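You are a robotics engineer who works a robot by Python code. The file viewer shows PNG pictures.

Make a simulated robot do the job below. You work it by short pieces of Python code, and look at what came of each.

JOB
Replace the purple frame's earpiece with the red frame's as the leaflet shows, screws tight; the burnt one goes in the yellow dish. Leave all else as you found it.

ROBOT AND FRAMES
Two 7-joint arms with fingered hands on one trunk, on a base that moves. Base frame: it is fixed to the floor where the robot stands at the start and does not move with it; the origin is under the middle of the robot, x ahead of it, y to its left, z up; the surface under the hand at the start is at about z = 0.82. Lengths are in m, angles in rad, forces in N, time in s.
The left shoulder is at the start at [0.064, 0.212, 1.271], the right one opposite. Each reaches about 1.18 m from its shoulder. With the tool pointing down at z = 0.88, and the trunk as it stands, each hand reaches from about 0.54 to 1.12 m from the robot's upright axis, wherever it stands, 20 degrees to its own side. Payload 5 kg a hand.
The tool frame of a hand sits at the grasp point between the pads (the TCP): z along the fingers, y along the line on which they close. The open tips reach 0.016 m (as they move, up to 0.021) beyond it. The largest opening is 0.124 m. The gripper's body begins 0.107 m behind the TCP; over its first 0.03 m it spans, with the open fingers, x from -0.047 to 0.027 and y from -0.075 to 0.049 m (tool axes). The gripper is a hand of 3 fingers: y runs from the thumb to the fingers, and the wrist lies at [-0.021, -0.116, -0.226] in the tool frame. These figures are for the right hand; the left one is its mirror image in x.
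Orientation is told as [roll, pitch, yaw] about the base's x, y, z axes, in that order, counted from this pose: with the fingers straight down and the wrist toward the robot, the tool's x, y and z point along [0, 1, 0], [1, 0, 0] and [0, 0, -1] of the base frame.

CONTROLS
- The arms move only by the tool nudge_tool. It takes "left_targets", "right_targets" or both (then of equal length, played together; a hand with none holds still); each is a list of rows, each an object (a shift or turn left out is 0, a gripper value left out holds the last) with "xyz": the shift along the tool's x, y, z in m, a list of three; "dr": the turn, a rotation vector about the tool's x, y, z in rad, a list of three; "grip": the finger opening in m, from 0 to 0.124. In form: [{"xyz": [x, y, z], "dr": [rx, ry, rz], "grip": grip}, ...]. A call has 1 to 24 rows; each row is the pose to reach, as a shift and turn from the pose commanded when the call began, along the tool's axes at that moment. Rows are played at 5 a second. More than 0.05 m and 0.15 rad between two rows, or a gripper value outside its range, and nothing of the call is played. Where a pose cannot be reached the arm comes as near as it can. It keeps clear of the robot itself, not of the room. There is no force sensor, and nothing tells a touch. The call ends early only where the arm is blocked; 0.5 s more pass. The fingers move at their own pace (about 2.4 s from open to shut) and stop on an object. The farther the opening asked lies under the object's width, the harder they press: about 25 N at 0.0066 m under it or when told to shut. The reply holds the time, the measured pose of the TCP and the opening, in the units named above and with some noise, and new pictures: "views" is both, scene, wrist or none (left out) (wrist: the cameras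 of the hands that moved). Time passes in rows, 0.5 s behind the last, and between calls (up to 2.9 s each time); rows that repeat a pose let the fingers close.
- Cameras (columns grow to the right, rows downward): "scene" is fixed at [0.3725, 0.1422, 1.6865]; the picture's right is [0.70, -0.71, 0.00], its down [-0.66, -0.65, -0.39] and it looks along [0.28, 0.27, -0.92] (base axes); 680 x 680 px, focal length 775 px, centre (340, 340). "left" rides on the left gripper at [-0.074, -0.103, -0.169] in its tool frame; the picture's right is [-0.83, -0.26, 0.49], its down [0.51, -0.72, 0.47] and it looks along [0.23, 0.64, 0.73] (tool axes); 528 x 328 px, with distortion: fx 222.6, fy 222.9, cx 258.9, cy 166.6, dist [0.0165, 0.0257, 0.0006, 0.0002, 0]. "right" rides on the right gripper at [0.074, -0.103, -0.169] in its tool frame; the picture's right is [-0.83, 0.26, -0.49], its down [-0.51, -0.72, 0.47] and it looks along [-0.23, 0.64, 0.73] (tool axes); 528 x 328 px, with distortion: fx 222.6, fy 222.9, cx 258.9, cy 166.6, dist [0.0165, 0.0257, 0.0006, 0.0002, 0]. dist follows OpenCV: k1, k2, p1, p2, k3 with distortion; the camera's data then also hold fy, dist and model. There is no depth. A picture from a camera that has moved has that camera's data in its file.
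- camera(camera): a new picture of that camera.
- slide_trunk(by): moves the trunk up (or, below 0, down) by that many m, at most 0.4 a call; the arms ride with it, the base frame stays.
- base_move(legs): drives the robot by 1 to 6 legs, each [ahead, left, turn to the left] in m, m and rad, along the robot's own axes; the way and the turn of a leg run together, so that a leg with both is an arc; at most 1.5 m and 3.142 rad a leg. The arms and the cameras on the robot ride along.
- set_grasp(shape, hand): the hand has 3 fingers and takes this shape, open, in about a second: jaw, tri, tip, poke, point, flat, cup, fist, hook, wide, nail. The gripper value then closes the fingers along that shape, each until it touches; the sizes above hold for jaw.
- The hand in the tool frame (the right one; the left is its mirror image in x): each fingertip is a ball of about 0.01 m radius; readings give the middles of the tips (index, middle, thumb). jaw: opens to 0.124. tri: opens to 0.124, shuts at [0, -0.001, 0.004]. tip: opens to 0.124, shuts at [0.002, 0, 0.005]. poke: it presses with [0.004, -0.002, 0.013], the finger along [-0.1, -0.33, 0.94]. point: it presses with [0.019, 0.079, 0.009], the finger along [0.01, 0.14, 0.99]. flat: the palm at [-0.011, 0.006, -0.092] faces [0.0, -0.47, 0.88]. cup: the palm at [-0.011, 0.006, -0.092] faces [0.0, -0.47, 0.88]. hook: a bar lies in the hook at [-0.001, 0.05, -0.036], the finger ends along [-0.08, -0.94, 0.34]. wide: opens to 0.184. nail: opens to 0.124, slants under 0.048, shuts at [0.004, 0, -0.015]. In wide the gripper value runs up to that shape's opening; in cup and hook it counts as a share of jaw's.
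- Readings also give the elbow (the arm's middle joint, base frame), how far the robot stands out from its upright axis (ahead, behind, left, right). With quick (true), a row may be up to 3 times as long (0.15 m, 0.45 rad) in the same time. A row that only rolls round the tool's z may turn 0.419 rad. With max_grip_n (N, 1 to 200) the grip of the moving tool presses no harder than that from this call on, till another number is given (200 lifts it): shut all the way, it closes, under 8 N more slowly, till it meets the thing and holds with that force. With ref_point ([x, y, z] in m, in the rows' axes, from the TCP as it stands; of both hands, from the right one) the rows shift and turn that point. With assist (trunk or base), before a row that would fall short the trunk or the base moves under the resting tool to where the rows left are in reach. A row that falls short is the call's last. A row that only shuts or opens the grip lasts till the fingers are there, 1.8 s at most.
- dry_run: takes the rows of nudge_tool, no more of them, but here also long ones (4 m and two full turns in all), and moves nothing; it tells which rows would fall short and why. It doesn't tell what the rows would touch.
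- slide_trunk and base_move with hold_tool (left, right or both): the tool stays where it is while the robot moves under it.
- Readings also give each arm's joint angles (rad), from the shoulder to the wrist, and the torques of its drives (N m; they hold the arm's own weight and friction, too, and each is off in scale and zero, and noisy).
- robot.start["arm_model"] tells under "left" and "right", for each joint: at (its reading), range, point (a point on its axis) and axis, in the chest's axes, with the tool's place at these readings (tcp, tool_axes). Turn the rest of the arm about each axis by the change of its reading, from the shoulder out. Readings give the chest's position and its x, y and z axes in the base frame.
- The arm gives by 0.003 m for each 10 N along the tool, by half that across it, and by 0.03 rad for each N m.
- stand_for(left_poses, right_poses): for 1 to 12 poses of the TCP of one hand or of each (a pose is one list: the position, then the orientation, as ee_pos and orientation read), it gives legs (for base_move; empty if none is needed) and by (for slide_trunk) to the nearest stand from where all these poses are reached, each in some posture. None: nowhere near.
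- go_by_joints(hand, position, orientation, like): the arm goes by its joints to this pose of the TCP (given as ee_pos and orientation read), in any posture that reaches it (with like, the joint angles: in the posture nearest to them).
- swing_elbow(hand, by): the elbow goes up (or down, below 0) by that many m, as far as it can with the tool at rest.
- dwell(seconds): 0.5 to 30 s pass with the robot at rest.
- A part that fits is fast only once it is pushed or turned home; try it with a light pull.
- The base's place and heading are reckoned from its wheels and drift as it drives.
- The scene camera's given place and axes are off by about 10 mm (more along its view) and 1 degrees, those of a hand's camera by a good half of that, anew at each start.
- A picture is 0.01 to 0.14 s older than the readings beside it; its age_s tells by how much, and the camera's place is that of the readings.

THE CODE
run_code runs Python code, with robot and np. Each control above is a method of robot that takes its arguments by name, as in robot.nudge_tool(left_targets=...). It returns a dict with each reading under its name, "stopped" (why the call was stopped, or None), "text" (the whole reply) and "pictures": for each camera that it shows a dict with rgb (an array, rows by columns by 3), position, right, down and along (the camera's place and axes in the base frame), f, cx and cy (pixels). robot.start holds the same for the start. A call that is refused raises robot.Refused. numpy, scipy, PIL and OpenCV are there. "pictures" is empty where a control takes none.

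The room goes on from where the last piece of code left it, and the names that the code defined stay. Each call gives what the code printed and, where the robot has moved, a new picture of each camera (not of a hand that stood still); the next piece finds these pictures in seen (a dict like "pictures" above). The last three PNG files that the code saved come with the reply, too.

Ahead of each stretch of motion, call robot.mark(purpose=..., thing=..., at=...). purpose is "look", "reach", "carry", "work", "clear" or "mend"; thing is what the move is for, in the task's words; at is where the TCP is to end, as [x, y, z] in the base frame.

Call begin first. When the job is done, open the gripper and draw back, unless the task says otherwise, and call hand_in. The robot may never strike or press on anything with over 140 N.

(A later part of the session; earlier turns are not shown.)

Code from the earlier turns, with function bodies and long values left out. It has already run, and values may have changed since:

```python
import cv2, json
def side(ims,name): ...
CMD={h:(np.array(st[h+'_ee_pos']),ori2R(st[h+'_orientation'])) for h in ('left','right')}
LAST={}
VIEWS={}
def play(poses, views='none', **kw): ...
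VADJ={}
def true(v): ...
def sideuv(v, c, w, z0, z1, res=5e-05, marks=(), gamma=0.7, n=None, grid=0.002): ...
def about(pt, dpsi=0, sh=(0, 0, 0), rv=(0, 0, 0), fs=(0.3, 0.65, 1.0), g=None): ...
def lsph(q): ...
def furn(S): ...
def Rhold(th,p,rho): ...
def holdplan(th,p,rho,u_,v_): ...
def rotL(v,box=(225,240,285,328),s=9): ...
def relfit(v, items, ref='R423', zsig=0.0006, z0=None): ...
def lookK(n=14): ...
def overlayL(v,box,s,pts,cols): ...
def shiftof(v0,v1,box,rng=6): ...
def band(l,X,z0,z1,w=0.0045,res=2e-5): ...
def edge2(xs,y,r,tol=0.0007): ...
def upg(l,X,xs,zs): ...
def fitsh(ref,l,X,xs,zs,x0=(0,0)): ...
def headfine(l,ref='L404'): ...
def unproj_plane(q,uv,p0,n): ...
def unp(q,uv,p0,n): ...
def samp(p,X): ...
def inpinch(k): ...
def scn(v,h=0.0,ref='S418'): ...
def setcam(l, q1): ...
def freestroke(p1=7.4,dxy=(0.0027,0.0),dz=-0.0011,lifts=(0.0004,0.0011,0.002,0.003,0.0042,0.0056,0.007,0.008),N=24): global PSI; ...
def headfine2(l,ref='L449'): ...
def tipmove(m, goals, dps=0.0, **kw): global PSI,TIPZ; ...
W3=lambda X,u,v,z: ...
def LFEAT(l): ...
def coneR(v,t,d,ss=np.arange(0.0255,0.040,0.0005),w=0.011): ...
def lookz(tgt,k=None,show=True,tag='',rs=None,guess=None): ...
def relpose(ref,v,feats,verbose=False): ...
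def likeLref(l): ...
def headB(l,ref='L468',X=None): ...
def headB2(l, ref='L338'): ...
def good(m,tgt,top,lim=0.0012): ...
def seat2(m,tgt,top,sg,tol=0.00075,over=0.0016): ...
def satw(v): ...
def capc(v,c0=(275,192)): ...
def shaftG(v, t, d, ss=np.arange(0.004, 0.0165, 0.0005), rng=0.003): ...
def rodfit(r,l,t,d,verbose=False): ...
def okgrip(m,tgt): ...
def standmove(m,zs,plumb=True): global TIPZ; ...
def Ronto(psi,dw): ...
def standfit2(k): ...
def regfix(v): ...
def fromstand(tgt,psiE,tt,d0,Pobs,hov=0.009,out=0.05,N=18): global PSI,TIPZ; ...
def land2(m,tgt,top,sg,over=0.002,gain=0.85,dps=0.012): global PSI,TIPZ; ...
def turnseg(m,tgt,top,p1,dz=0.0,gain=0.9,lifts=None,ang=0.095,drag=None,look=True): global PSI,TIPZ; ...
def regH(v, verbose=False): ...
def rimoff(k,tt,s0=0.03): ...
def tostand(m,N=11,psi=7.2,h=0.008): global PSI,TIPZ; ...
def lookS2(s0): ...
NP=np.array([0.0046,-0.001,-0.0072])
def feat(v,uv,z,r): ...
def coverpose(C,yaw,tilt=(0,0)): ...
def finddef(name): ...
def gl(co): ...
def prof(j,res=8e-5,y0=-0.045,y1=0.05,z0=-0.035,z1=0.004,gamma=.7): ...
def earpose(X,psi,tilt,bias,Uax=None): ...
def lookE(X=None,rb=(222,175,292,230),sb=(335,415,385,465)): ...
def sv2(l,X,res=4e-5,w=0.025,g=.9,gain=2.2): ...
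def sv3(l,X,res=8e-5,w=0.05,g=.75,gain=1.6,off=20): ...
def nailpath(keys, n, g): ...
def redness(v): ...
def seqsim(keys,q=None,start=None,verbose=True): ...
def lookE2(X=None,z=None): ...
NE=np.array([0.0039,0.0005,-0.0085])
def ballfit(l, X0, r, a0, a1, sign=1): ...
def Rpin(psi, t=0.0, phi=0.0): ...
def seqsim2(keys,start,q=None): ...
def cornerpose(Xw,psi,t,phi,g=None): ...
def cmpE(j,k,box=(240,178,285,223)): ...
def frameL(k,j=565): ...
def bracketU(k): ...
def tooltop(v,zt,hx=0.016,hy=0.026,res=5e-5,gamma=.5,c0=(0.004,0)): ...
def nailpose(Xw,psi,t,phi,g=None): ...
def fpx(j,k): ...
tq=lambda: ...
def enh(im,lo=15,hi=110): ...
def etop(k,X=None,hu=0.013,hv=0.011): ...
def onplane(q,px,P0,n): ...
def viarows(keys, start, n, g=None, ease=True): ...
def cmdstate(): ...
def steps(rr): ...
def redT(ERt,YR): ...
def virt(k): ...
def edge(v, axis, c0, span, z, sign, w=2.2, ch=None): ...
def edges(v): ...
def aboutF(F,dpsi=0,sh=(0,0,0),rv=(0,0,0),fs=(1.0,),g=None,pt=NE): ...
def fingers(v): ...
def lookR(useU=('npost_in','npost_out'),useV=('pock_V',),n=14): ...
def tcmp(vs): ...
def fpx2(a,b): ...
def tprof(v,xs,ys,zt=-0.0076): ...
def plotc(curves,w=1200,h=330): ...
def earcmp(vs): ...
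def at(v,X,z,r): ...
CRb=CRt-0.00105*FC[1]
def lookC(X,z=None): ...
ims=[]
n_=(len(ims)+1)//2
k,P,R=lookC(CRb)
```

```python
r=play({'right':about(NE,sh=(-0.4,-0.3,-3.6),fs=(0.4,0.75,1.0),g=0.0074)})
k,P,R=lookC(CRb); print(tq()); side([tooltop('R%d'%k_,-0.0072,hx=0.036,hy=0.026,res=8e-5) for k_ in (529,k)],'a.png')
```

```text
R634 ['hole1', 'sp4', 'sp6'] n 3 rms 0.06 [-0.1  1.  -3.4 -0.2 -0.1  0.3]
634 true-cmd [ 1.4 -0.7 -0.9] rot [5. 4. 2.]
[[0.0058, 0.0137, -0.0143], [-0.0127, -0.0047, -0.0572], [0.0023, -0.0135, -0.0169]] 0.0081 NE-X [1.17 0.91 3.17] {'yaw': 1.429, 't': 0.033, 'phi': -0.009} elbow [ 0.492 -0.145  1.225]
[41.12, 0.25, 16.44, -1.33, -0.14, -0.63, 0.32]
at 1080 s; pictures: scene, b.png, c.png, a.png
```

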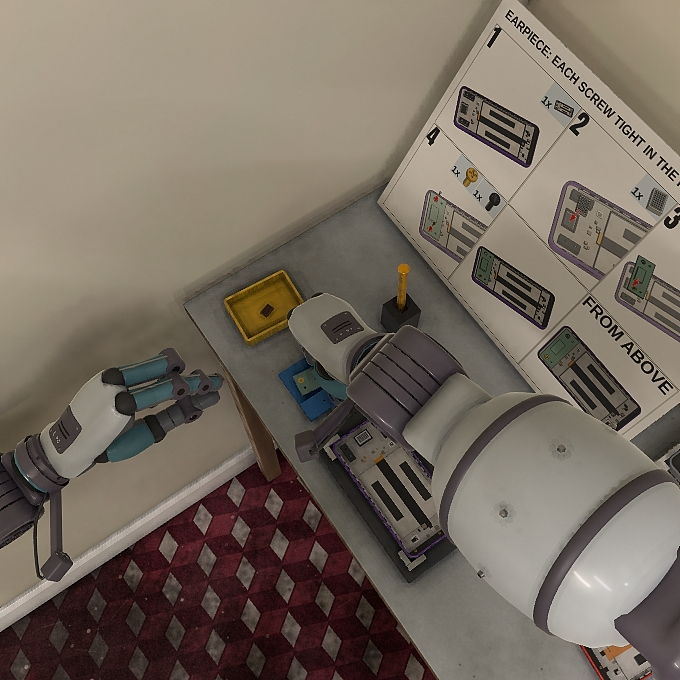

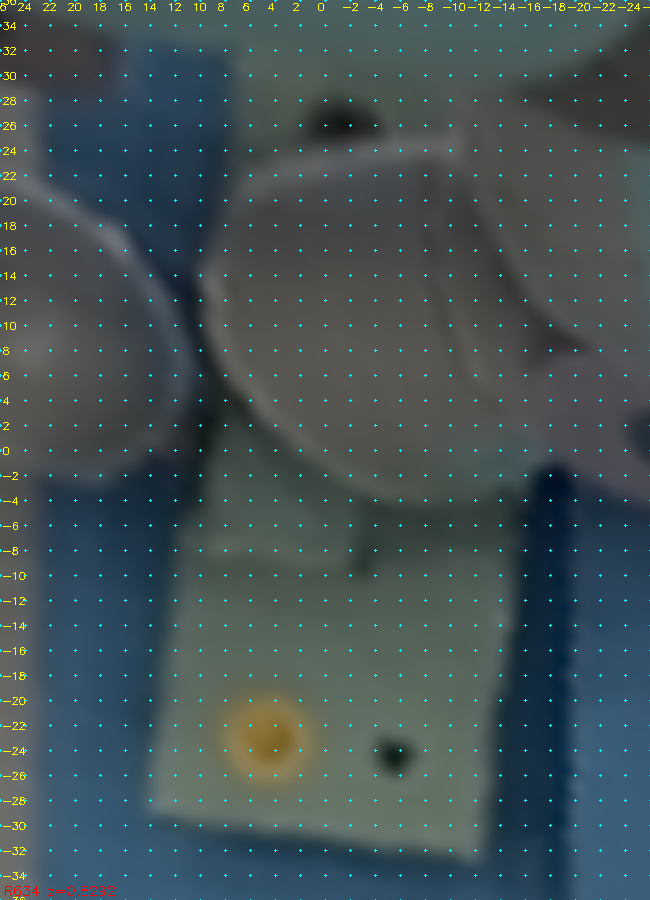

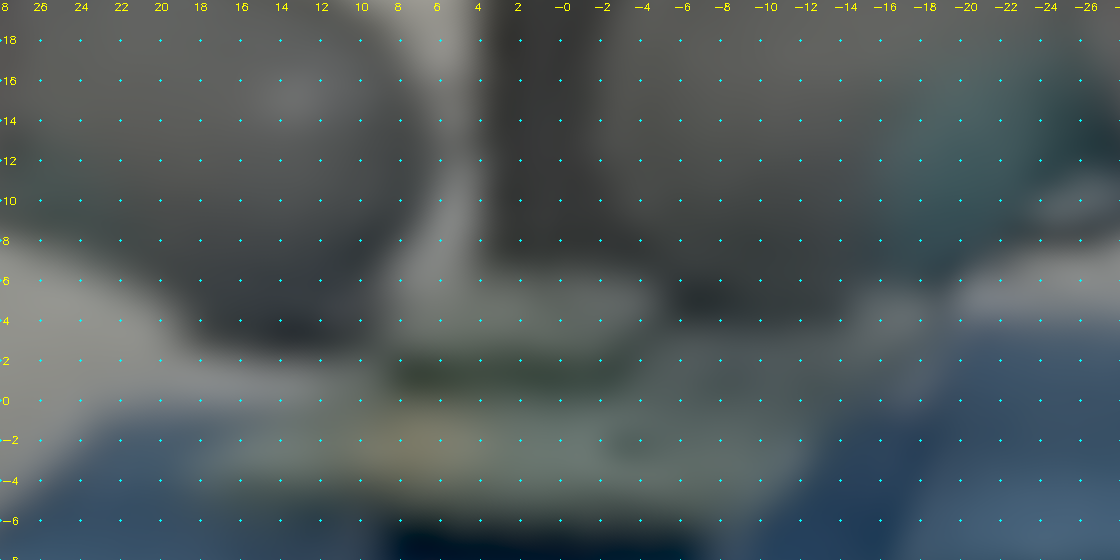

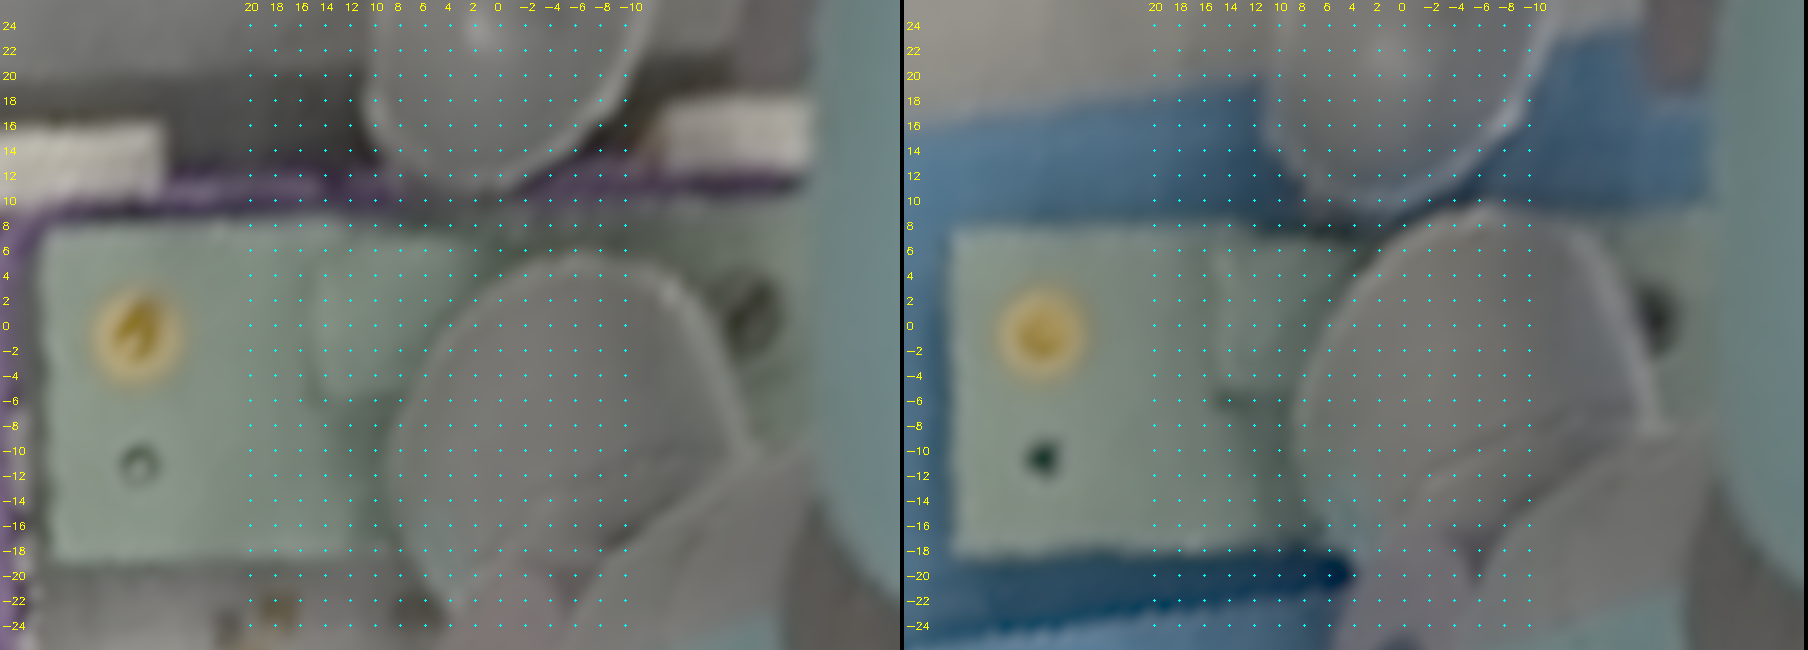

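```python
robot.mark(purpose='mend',thing='green cover',at=[float(x) for x in CMD['right'][0]+[0,-0.002,-0.002]])
rr=about(NE,sh=(0,0,3.0),fs=(1.0,),g=0.0074)+about(NE,sh=(0,-0.6,4.0),fs=(1.0,),g=0.0105)+about(NE,sh=(-0.3,-1.7,4.0),fs=(1.0,),g=0.0105)+about(NE,sh=(-0.3,-1.7,1.8),fs=(1.0,),g=0.0105)+about(NE,sh=(-0.3,-1.7,0),fs=(1.0,),g=0.0105)
r=play({'right':rr})
k,P,R=lookC(CRb); print(tq()); side([tooltop('R%d'%k_,-0.0072,hx=0.036,hy=0.026,res=8e-5) for k_ in (529,k)],'a.png')
```

```text
R635 ['hole1', 'sp4', 'sp6'] n 3 rms 0.03 [-0.7  1.3 -2.7  0.  -0.  -0.2]
635 true-cmd [ 1.1 -0.9 -0.4] rot [4. 3. 3.]
[[0.0065, 0.0157, -0.0145], [-0.0127, -0.0047, -0.0572], [0.003, -0.0169, -0.0173]] 0.0104 NE-X [ 0.68 -1.03  3.61] {'yaw': 1.43, 't': 0.033, 'phi': -0.008} elbow [ 0.492 -0.144  1.227]
[39.47, 0.47, 15.09, -0.85, 0.24, -0.23, 0.19]
at 1081 s; pictures: scene, b.png, c.png, a.png
```

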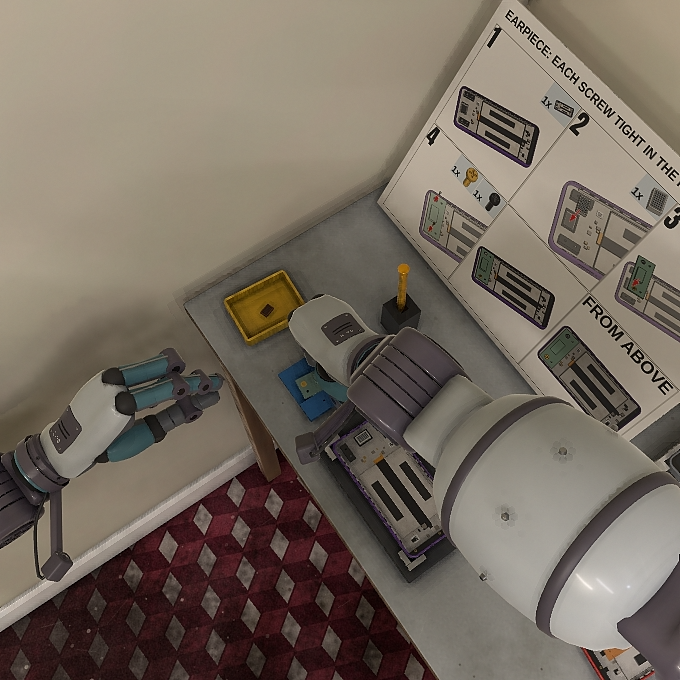

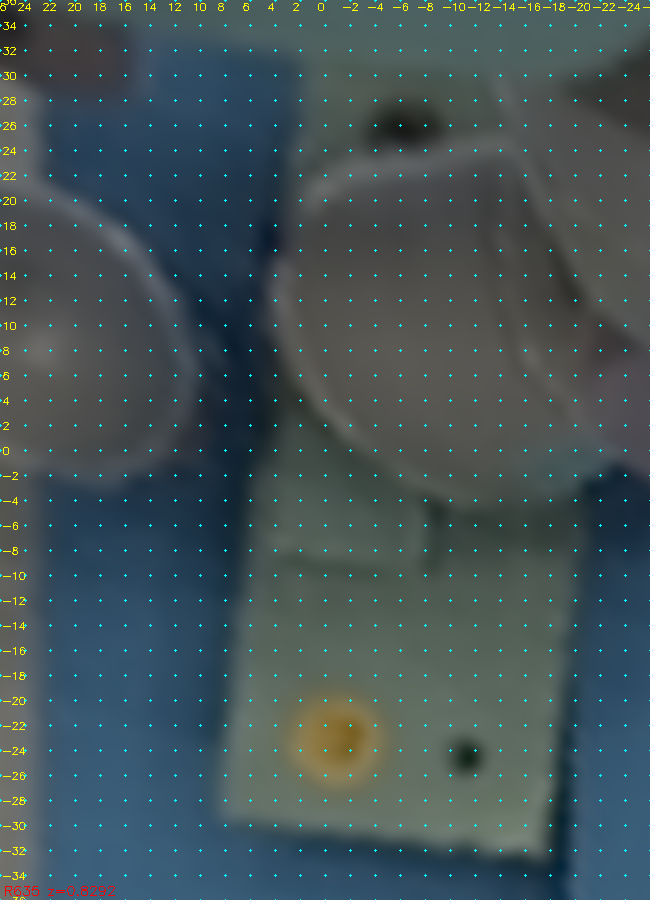

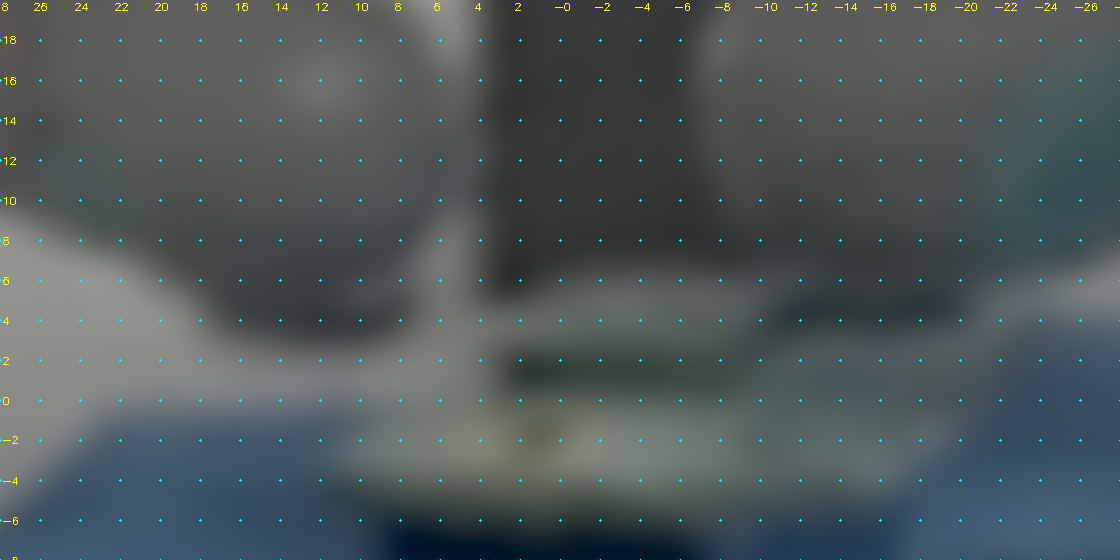

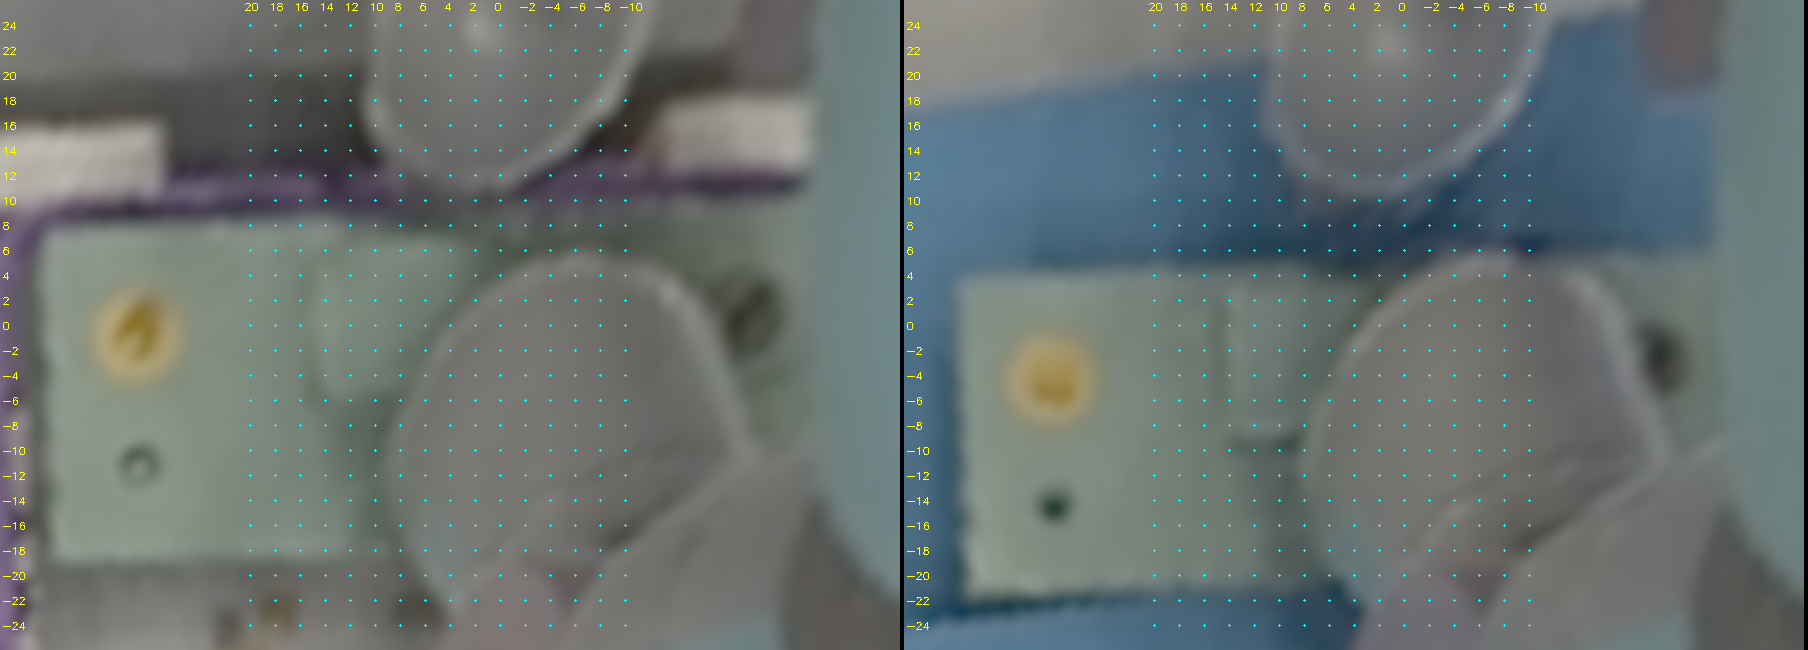

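```python
g_=0.0105
rr=sum([about(NE,sh=s_,fs=(1.0,),g=g_) for s_ in [(0,0,3.5),(0,0,7),(0,-1.5,8),(-0.2,-4.4,8),(-0.2,-4.4,5.5),(-0.2,-4.4,3.2)]],[])
r=play({'right':rr})
CRb0=CRb.copy(); CRb=W3(CRb0,0,-5.3,0)
k,P,R=lookC(CRb); print(tq()); side([tooltop('R%d'%k_,-0.0072,hx=0.036,hy=0.026,res=8e-5) for k_ in (529,k)],'a.png')
```

```text
R636 ['hole1', 'sp4', 'sp6'] n 3 rms 0.03 [-0.6  1.6 -1.3 -0.1 -0.1  0.1]
636 true-cmd [-0.1 -0.  -2.4] rot [3. 4. 3.]
[[0.0065, 0.0157, -0.0145], [-0.0127, -0.0047, -0.0572], [0.0037, -0.0169, -0.0161]] 0.0096 NE-X [-0.84  0.5   4.87] {'yaw': 1.43, 't': 0.032, 'phi': -0.009} elbow [ 0.491 -0.15   1.229]
[43.16, 0.03, 17.29, -1.83, 0.11, -1.21, 0.3]
at 1083 s; pictures: scene, right, b.png, c.png, a.png
```

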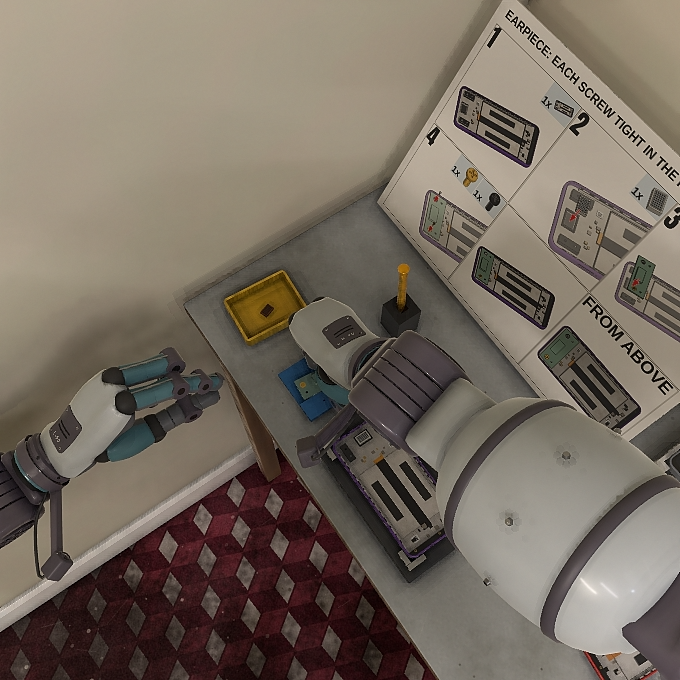

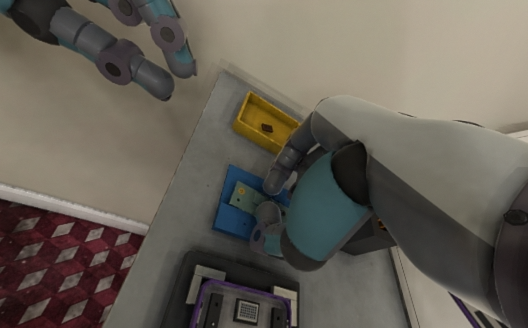

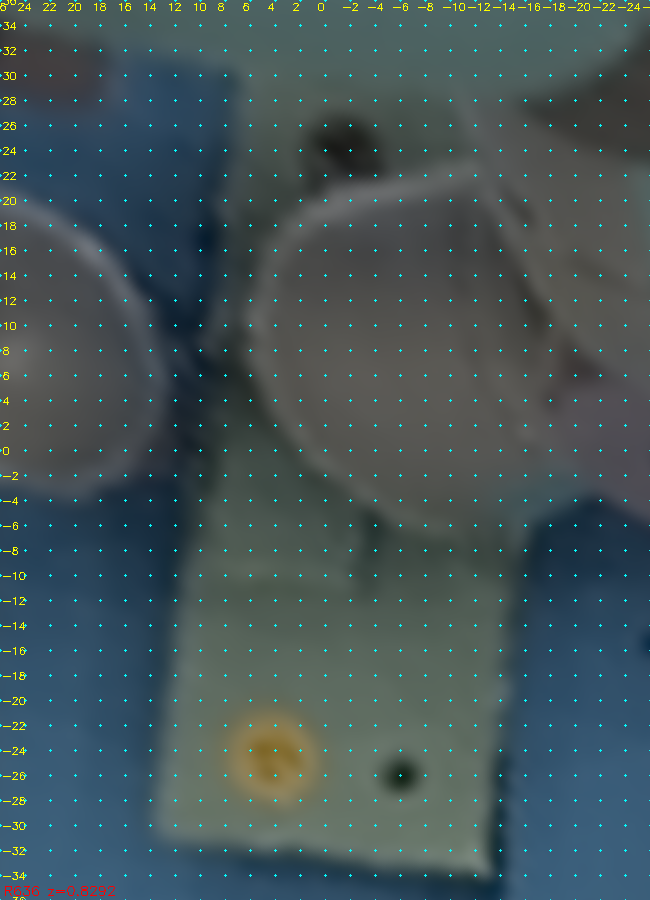

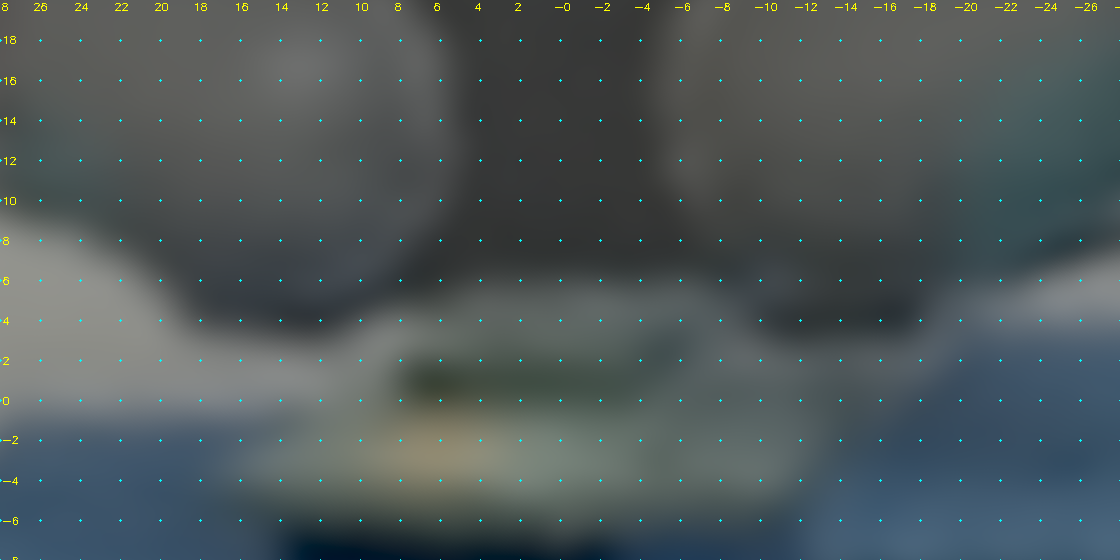

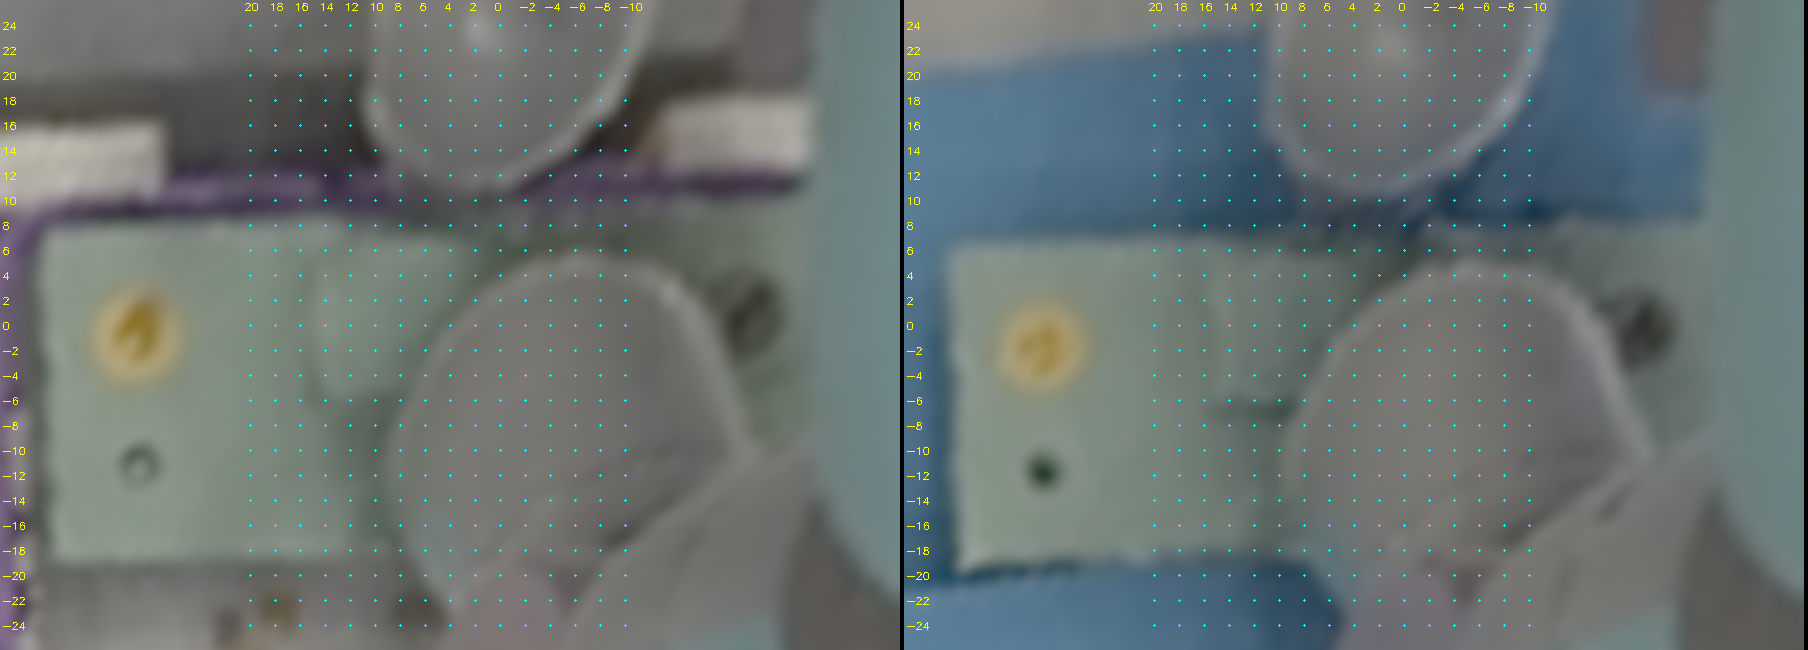

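```python
robot.mark(purpose='reach',thing='green cover',at=[float(x) for x in CMD['right'][0]+[0,0,-0.004]])
r=play({'right':about(NE,sh=(0,0,-4.0),fs=(0.4,0.75,1.0),g=0.0105)})
k,P,R=lookC(CRb); print(tq()); side([tooltop('R%d'%k_,-0.0072,hx=0.036,hy=0.026,res=8e-5) for k_ in (529,k)],'a.png')
```

```text
R637 ['hole1', 'sp4', 'sp6'] n 3 rms 0.06 [-0.9  1.2 -1.9 -0.3  0.   0.1]
637 true-cmd [ 0.2 -0.9 -0.3] rot [5. 4. 3.]
[[0.0065, 0.0157, -0.0145], [-0.0127, -0.0047, -0.0572], [0.003, -0.0158, -0.0155]] 0.0099 NE-X [-0.47 -0.33  2.92] {'yaw': 1.43, 't': 0.033, 'phi': -0.01} elbow [ 0.49  -0.148  1.224]
[40.96, 0.07, 17.37, -1.4, 0.12, -0.61, 0.28]
at 1084 s; pictures: scene, b.png, c.png, a.png
```

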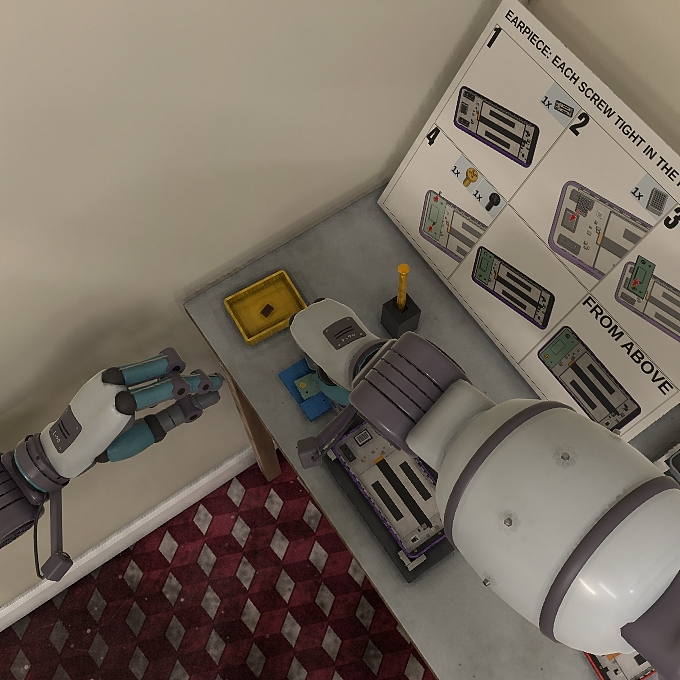

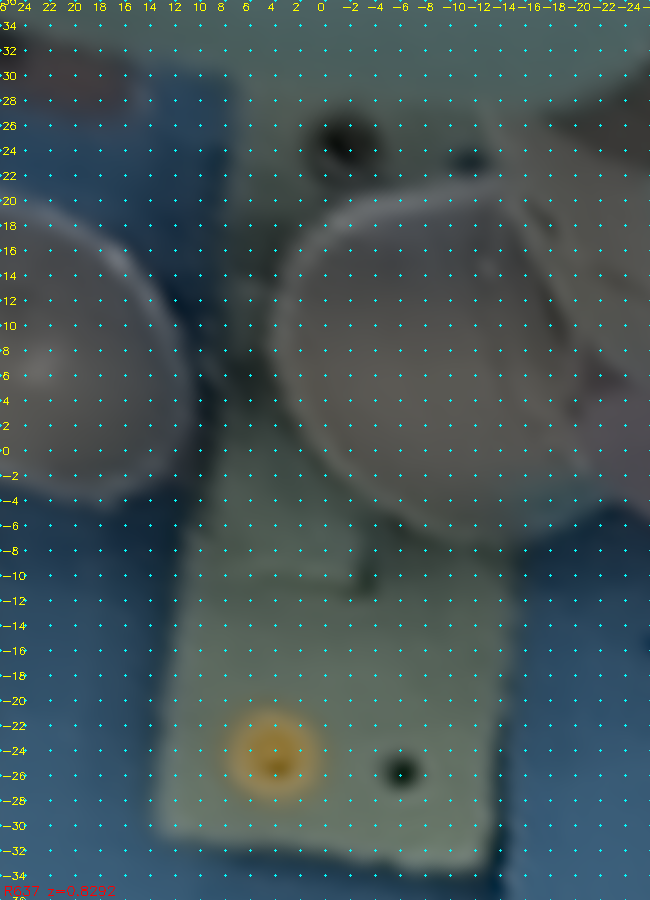

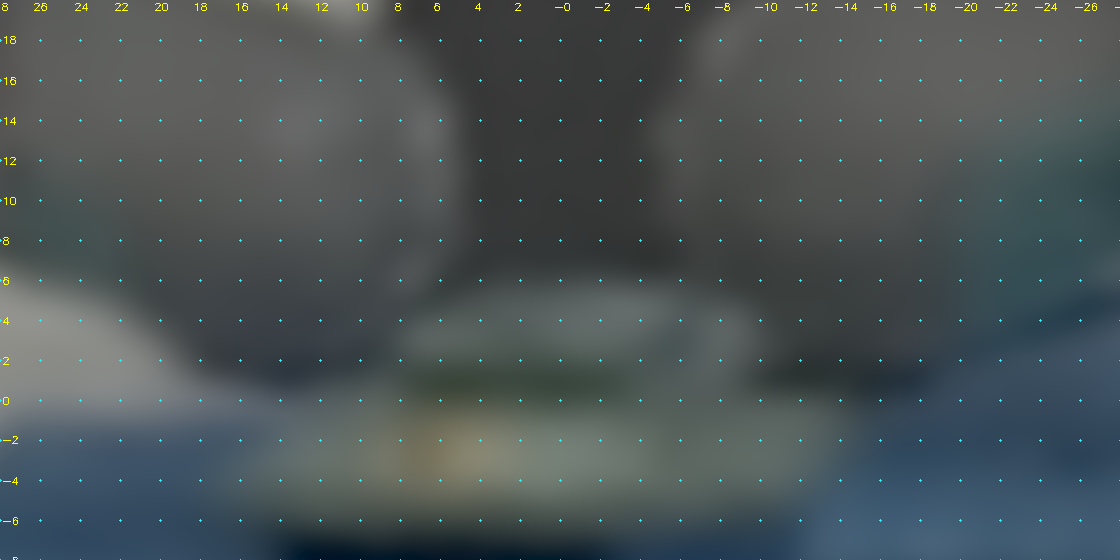

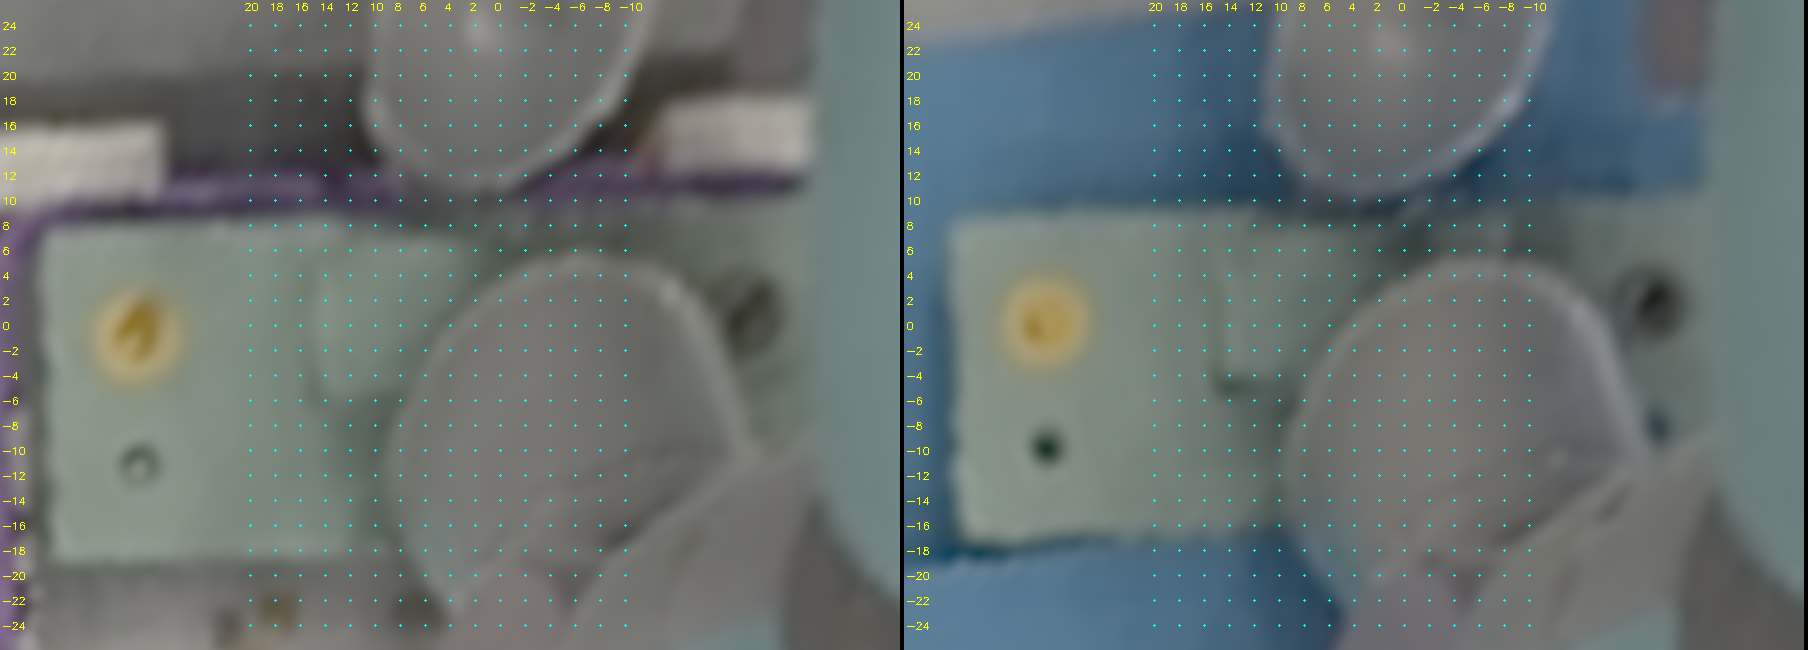

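```python
r=play({'right':about(NE,sh=(0,0,-0.5),fs=(1.0,),g=0.0105)+about(NE,sh=(0,0,-0.5),fs=(1.0,1.0,1.0),g=0.0)},max_grip_n=3)
print(LAST['right_fingertips'],LAST['right_finger_gap'])
k,P,R=lookC(CRb); print(tq()); side([tooltop('R%d'%k_,-0.0072,hx=0.036,hy=0.026,res=8e-5) for k_ in (530,k)],'a.png')
```

```text
[[0.0058, 0.0127, -0.0146], [-0.0136, -0.0039, -0.0619], [0.0033, -0.0134, -0.0158]] 0.0064
R638 ['sp4', 'sp6'] n 2 rms 0.07 [-1.   0.9 -2.1 -0.2  0.   0. ]
638 true-cmd [ 0.1 -0.6 -0.4] rot [5. 5. 2.]
[[0.0058, 0.0127, -0.0146], [-0.0136, -0.0039, -0.0619], [0.0033, -0.0134, -0.0158]] 0.0064 NE-X [-0.6  -0.08  2.37] {'yaw': 1.429, 't': 0.033, 'phi': -0.01} elbow [ 0.491 -0.152  1.225]
[41.4, -0.53, 15.97, -1.04, 0.07, -0.33, 0.22]
at 1085 s; pictures: scene, right, b.png, c.png, a.png
```

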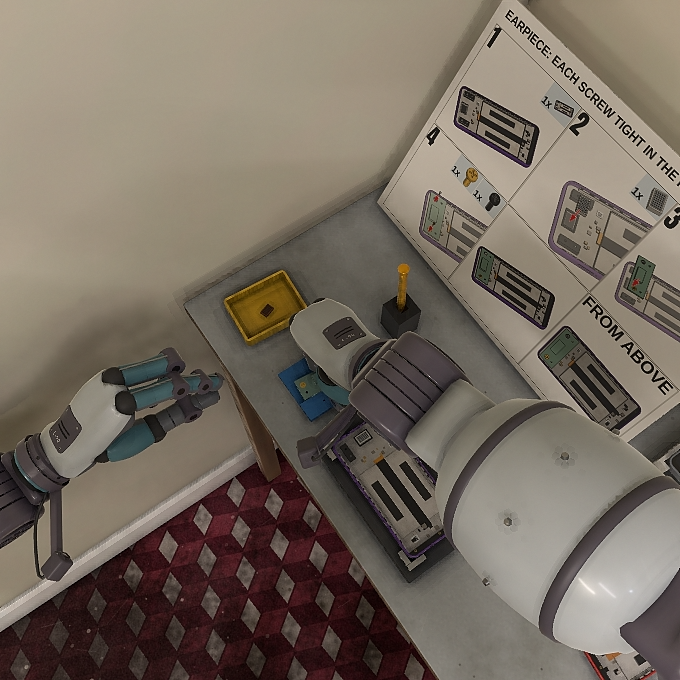

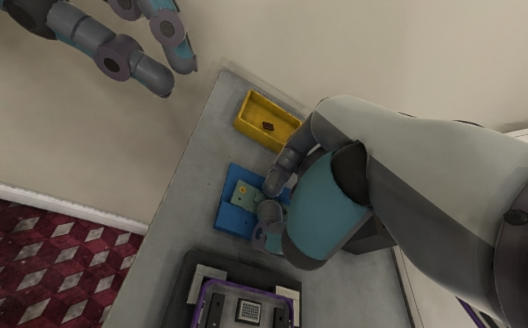

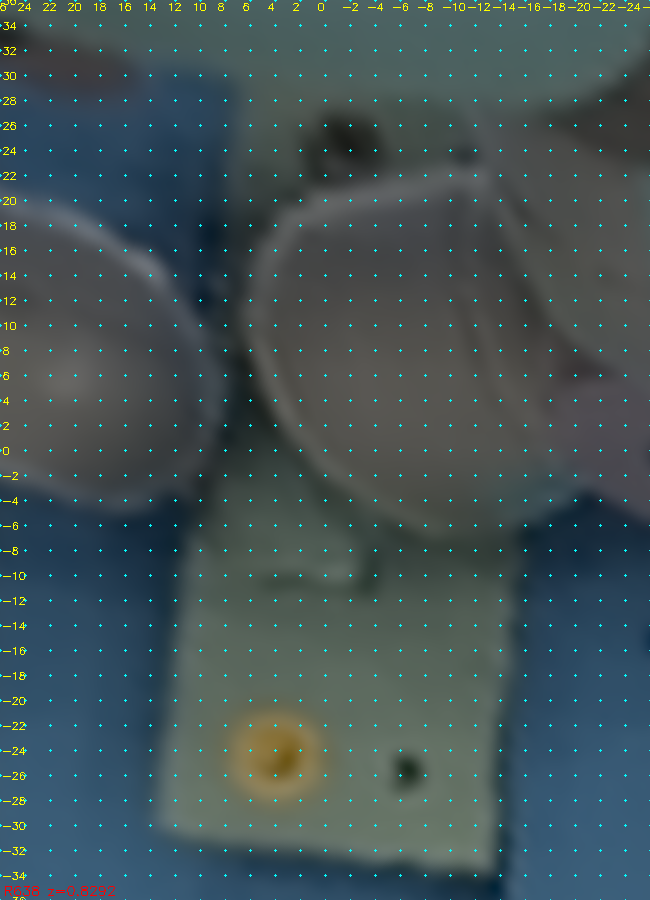

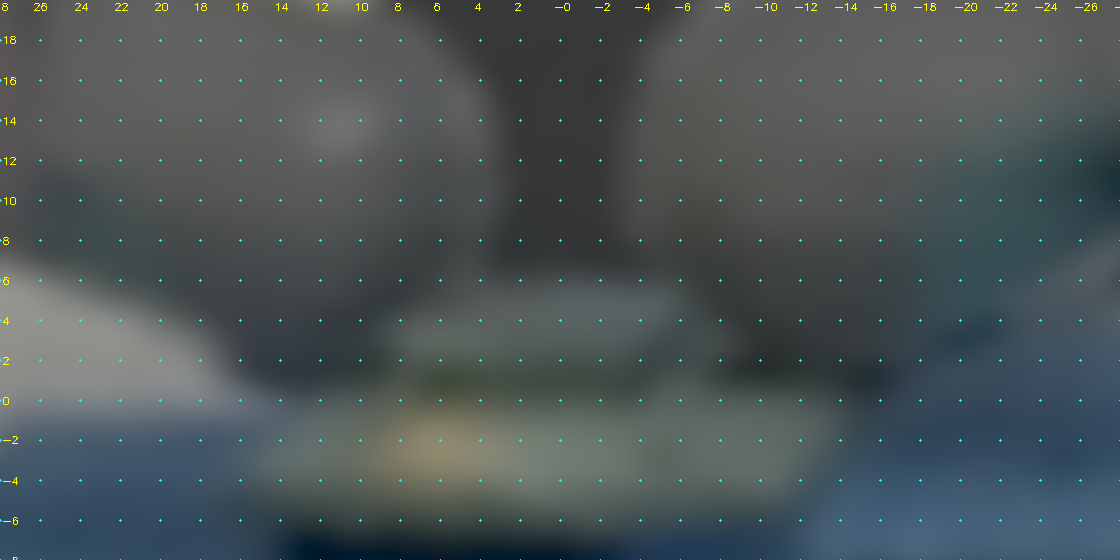

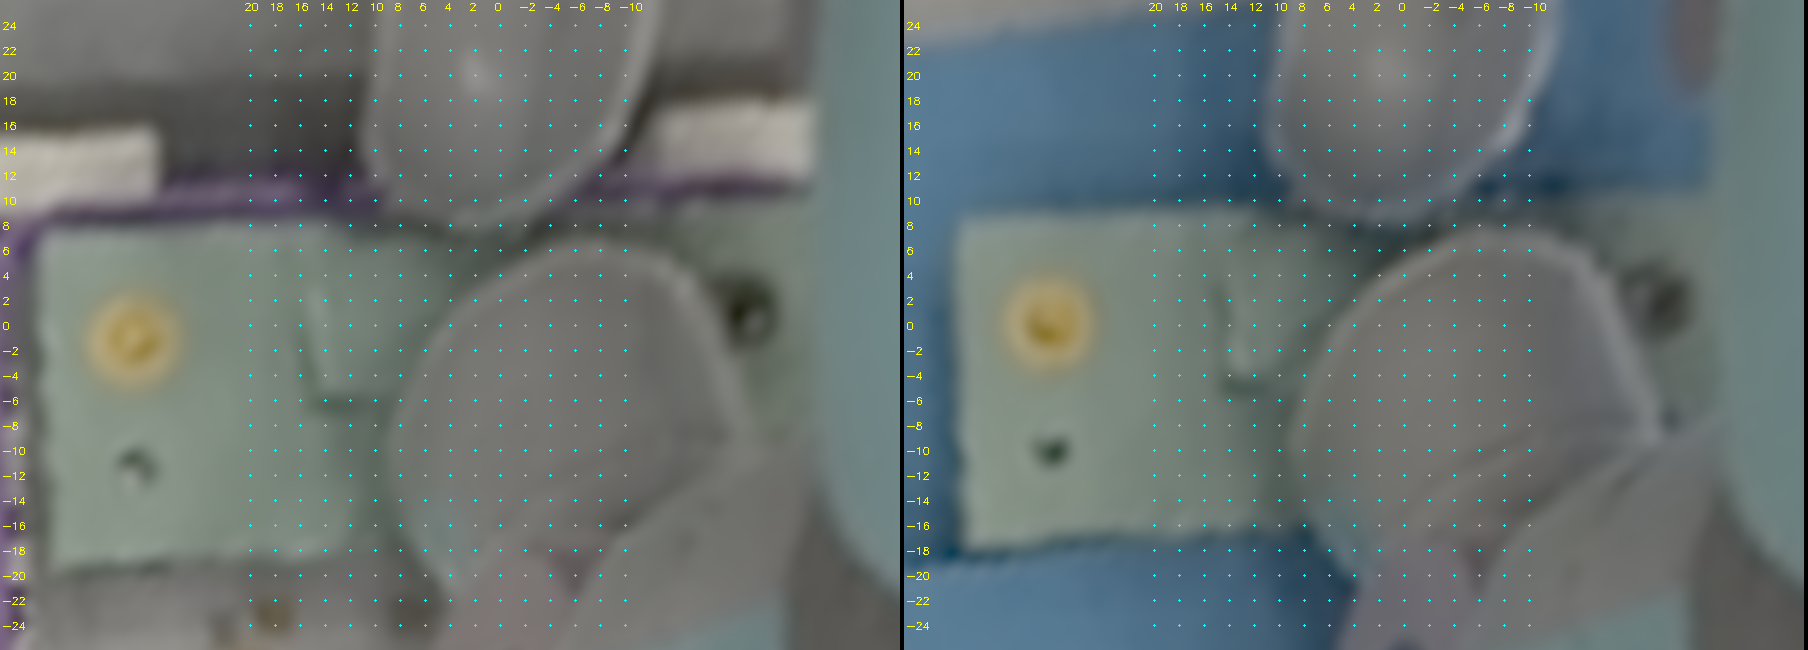

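```python
r=play({'right':about(NE,sh=(0,0,0),fs=(1.0,1.0),g=0.0)},max_grip_n=5)
print(LAST['right_fingertips'],LAST['right_finger_gap'])
robot.mark(purpose='carry',thing='green cover',at=[float(x) for x in CMD['right'][0]+[0,0,0.012]])
r=play({'right':sum([about(NE,sh=(0,0,z_),fs=(1.0,),g=0.0) for z_ in (1.5,3,5,8,12)],[])},max_grip_n=5)
k,P,R=lookC(CRb,CRb[2]+0.008); print(tq()); side([tooltop('R%d'%k_,-0.0072,hx=0.036,hy=0.026,res=8e-5) for k_ in (638,k)],'a.png')
```

```text
[[0.0057, 0.0128, -0.0142], [-0.0128, -0.0041, -0.0677], [0.0033, -0.0134, -0.0158]] 0.0063
R639 ['hole1', 'sp4', 'sp6'] n 3 rms 0.05 [-0.3  1.2 -3.  -0.1 -0.1  0.2]
639 true-cmd [-0.5 -0.7 -3.7] rot [4. 5. 2.]
[[0.0057, 0.0128, -0.0142], [-0.0134, -0.0035, -0.0692], [0.0033, -0.0134, -0.0158]] 0.0055 NE-X [-1.1  -0.29 11.02] {'yaw': 1.429, 't': 0.032, 'phi': -0.01} elbow [ 0.492 -0.15   1.232]
[43.45, 0.69, 18.53, -1.01, 0.17, -0.92, 0.27]
at 1087 s; pictures: scene, right, b.png, c.png, a.png
```

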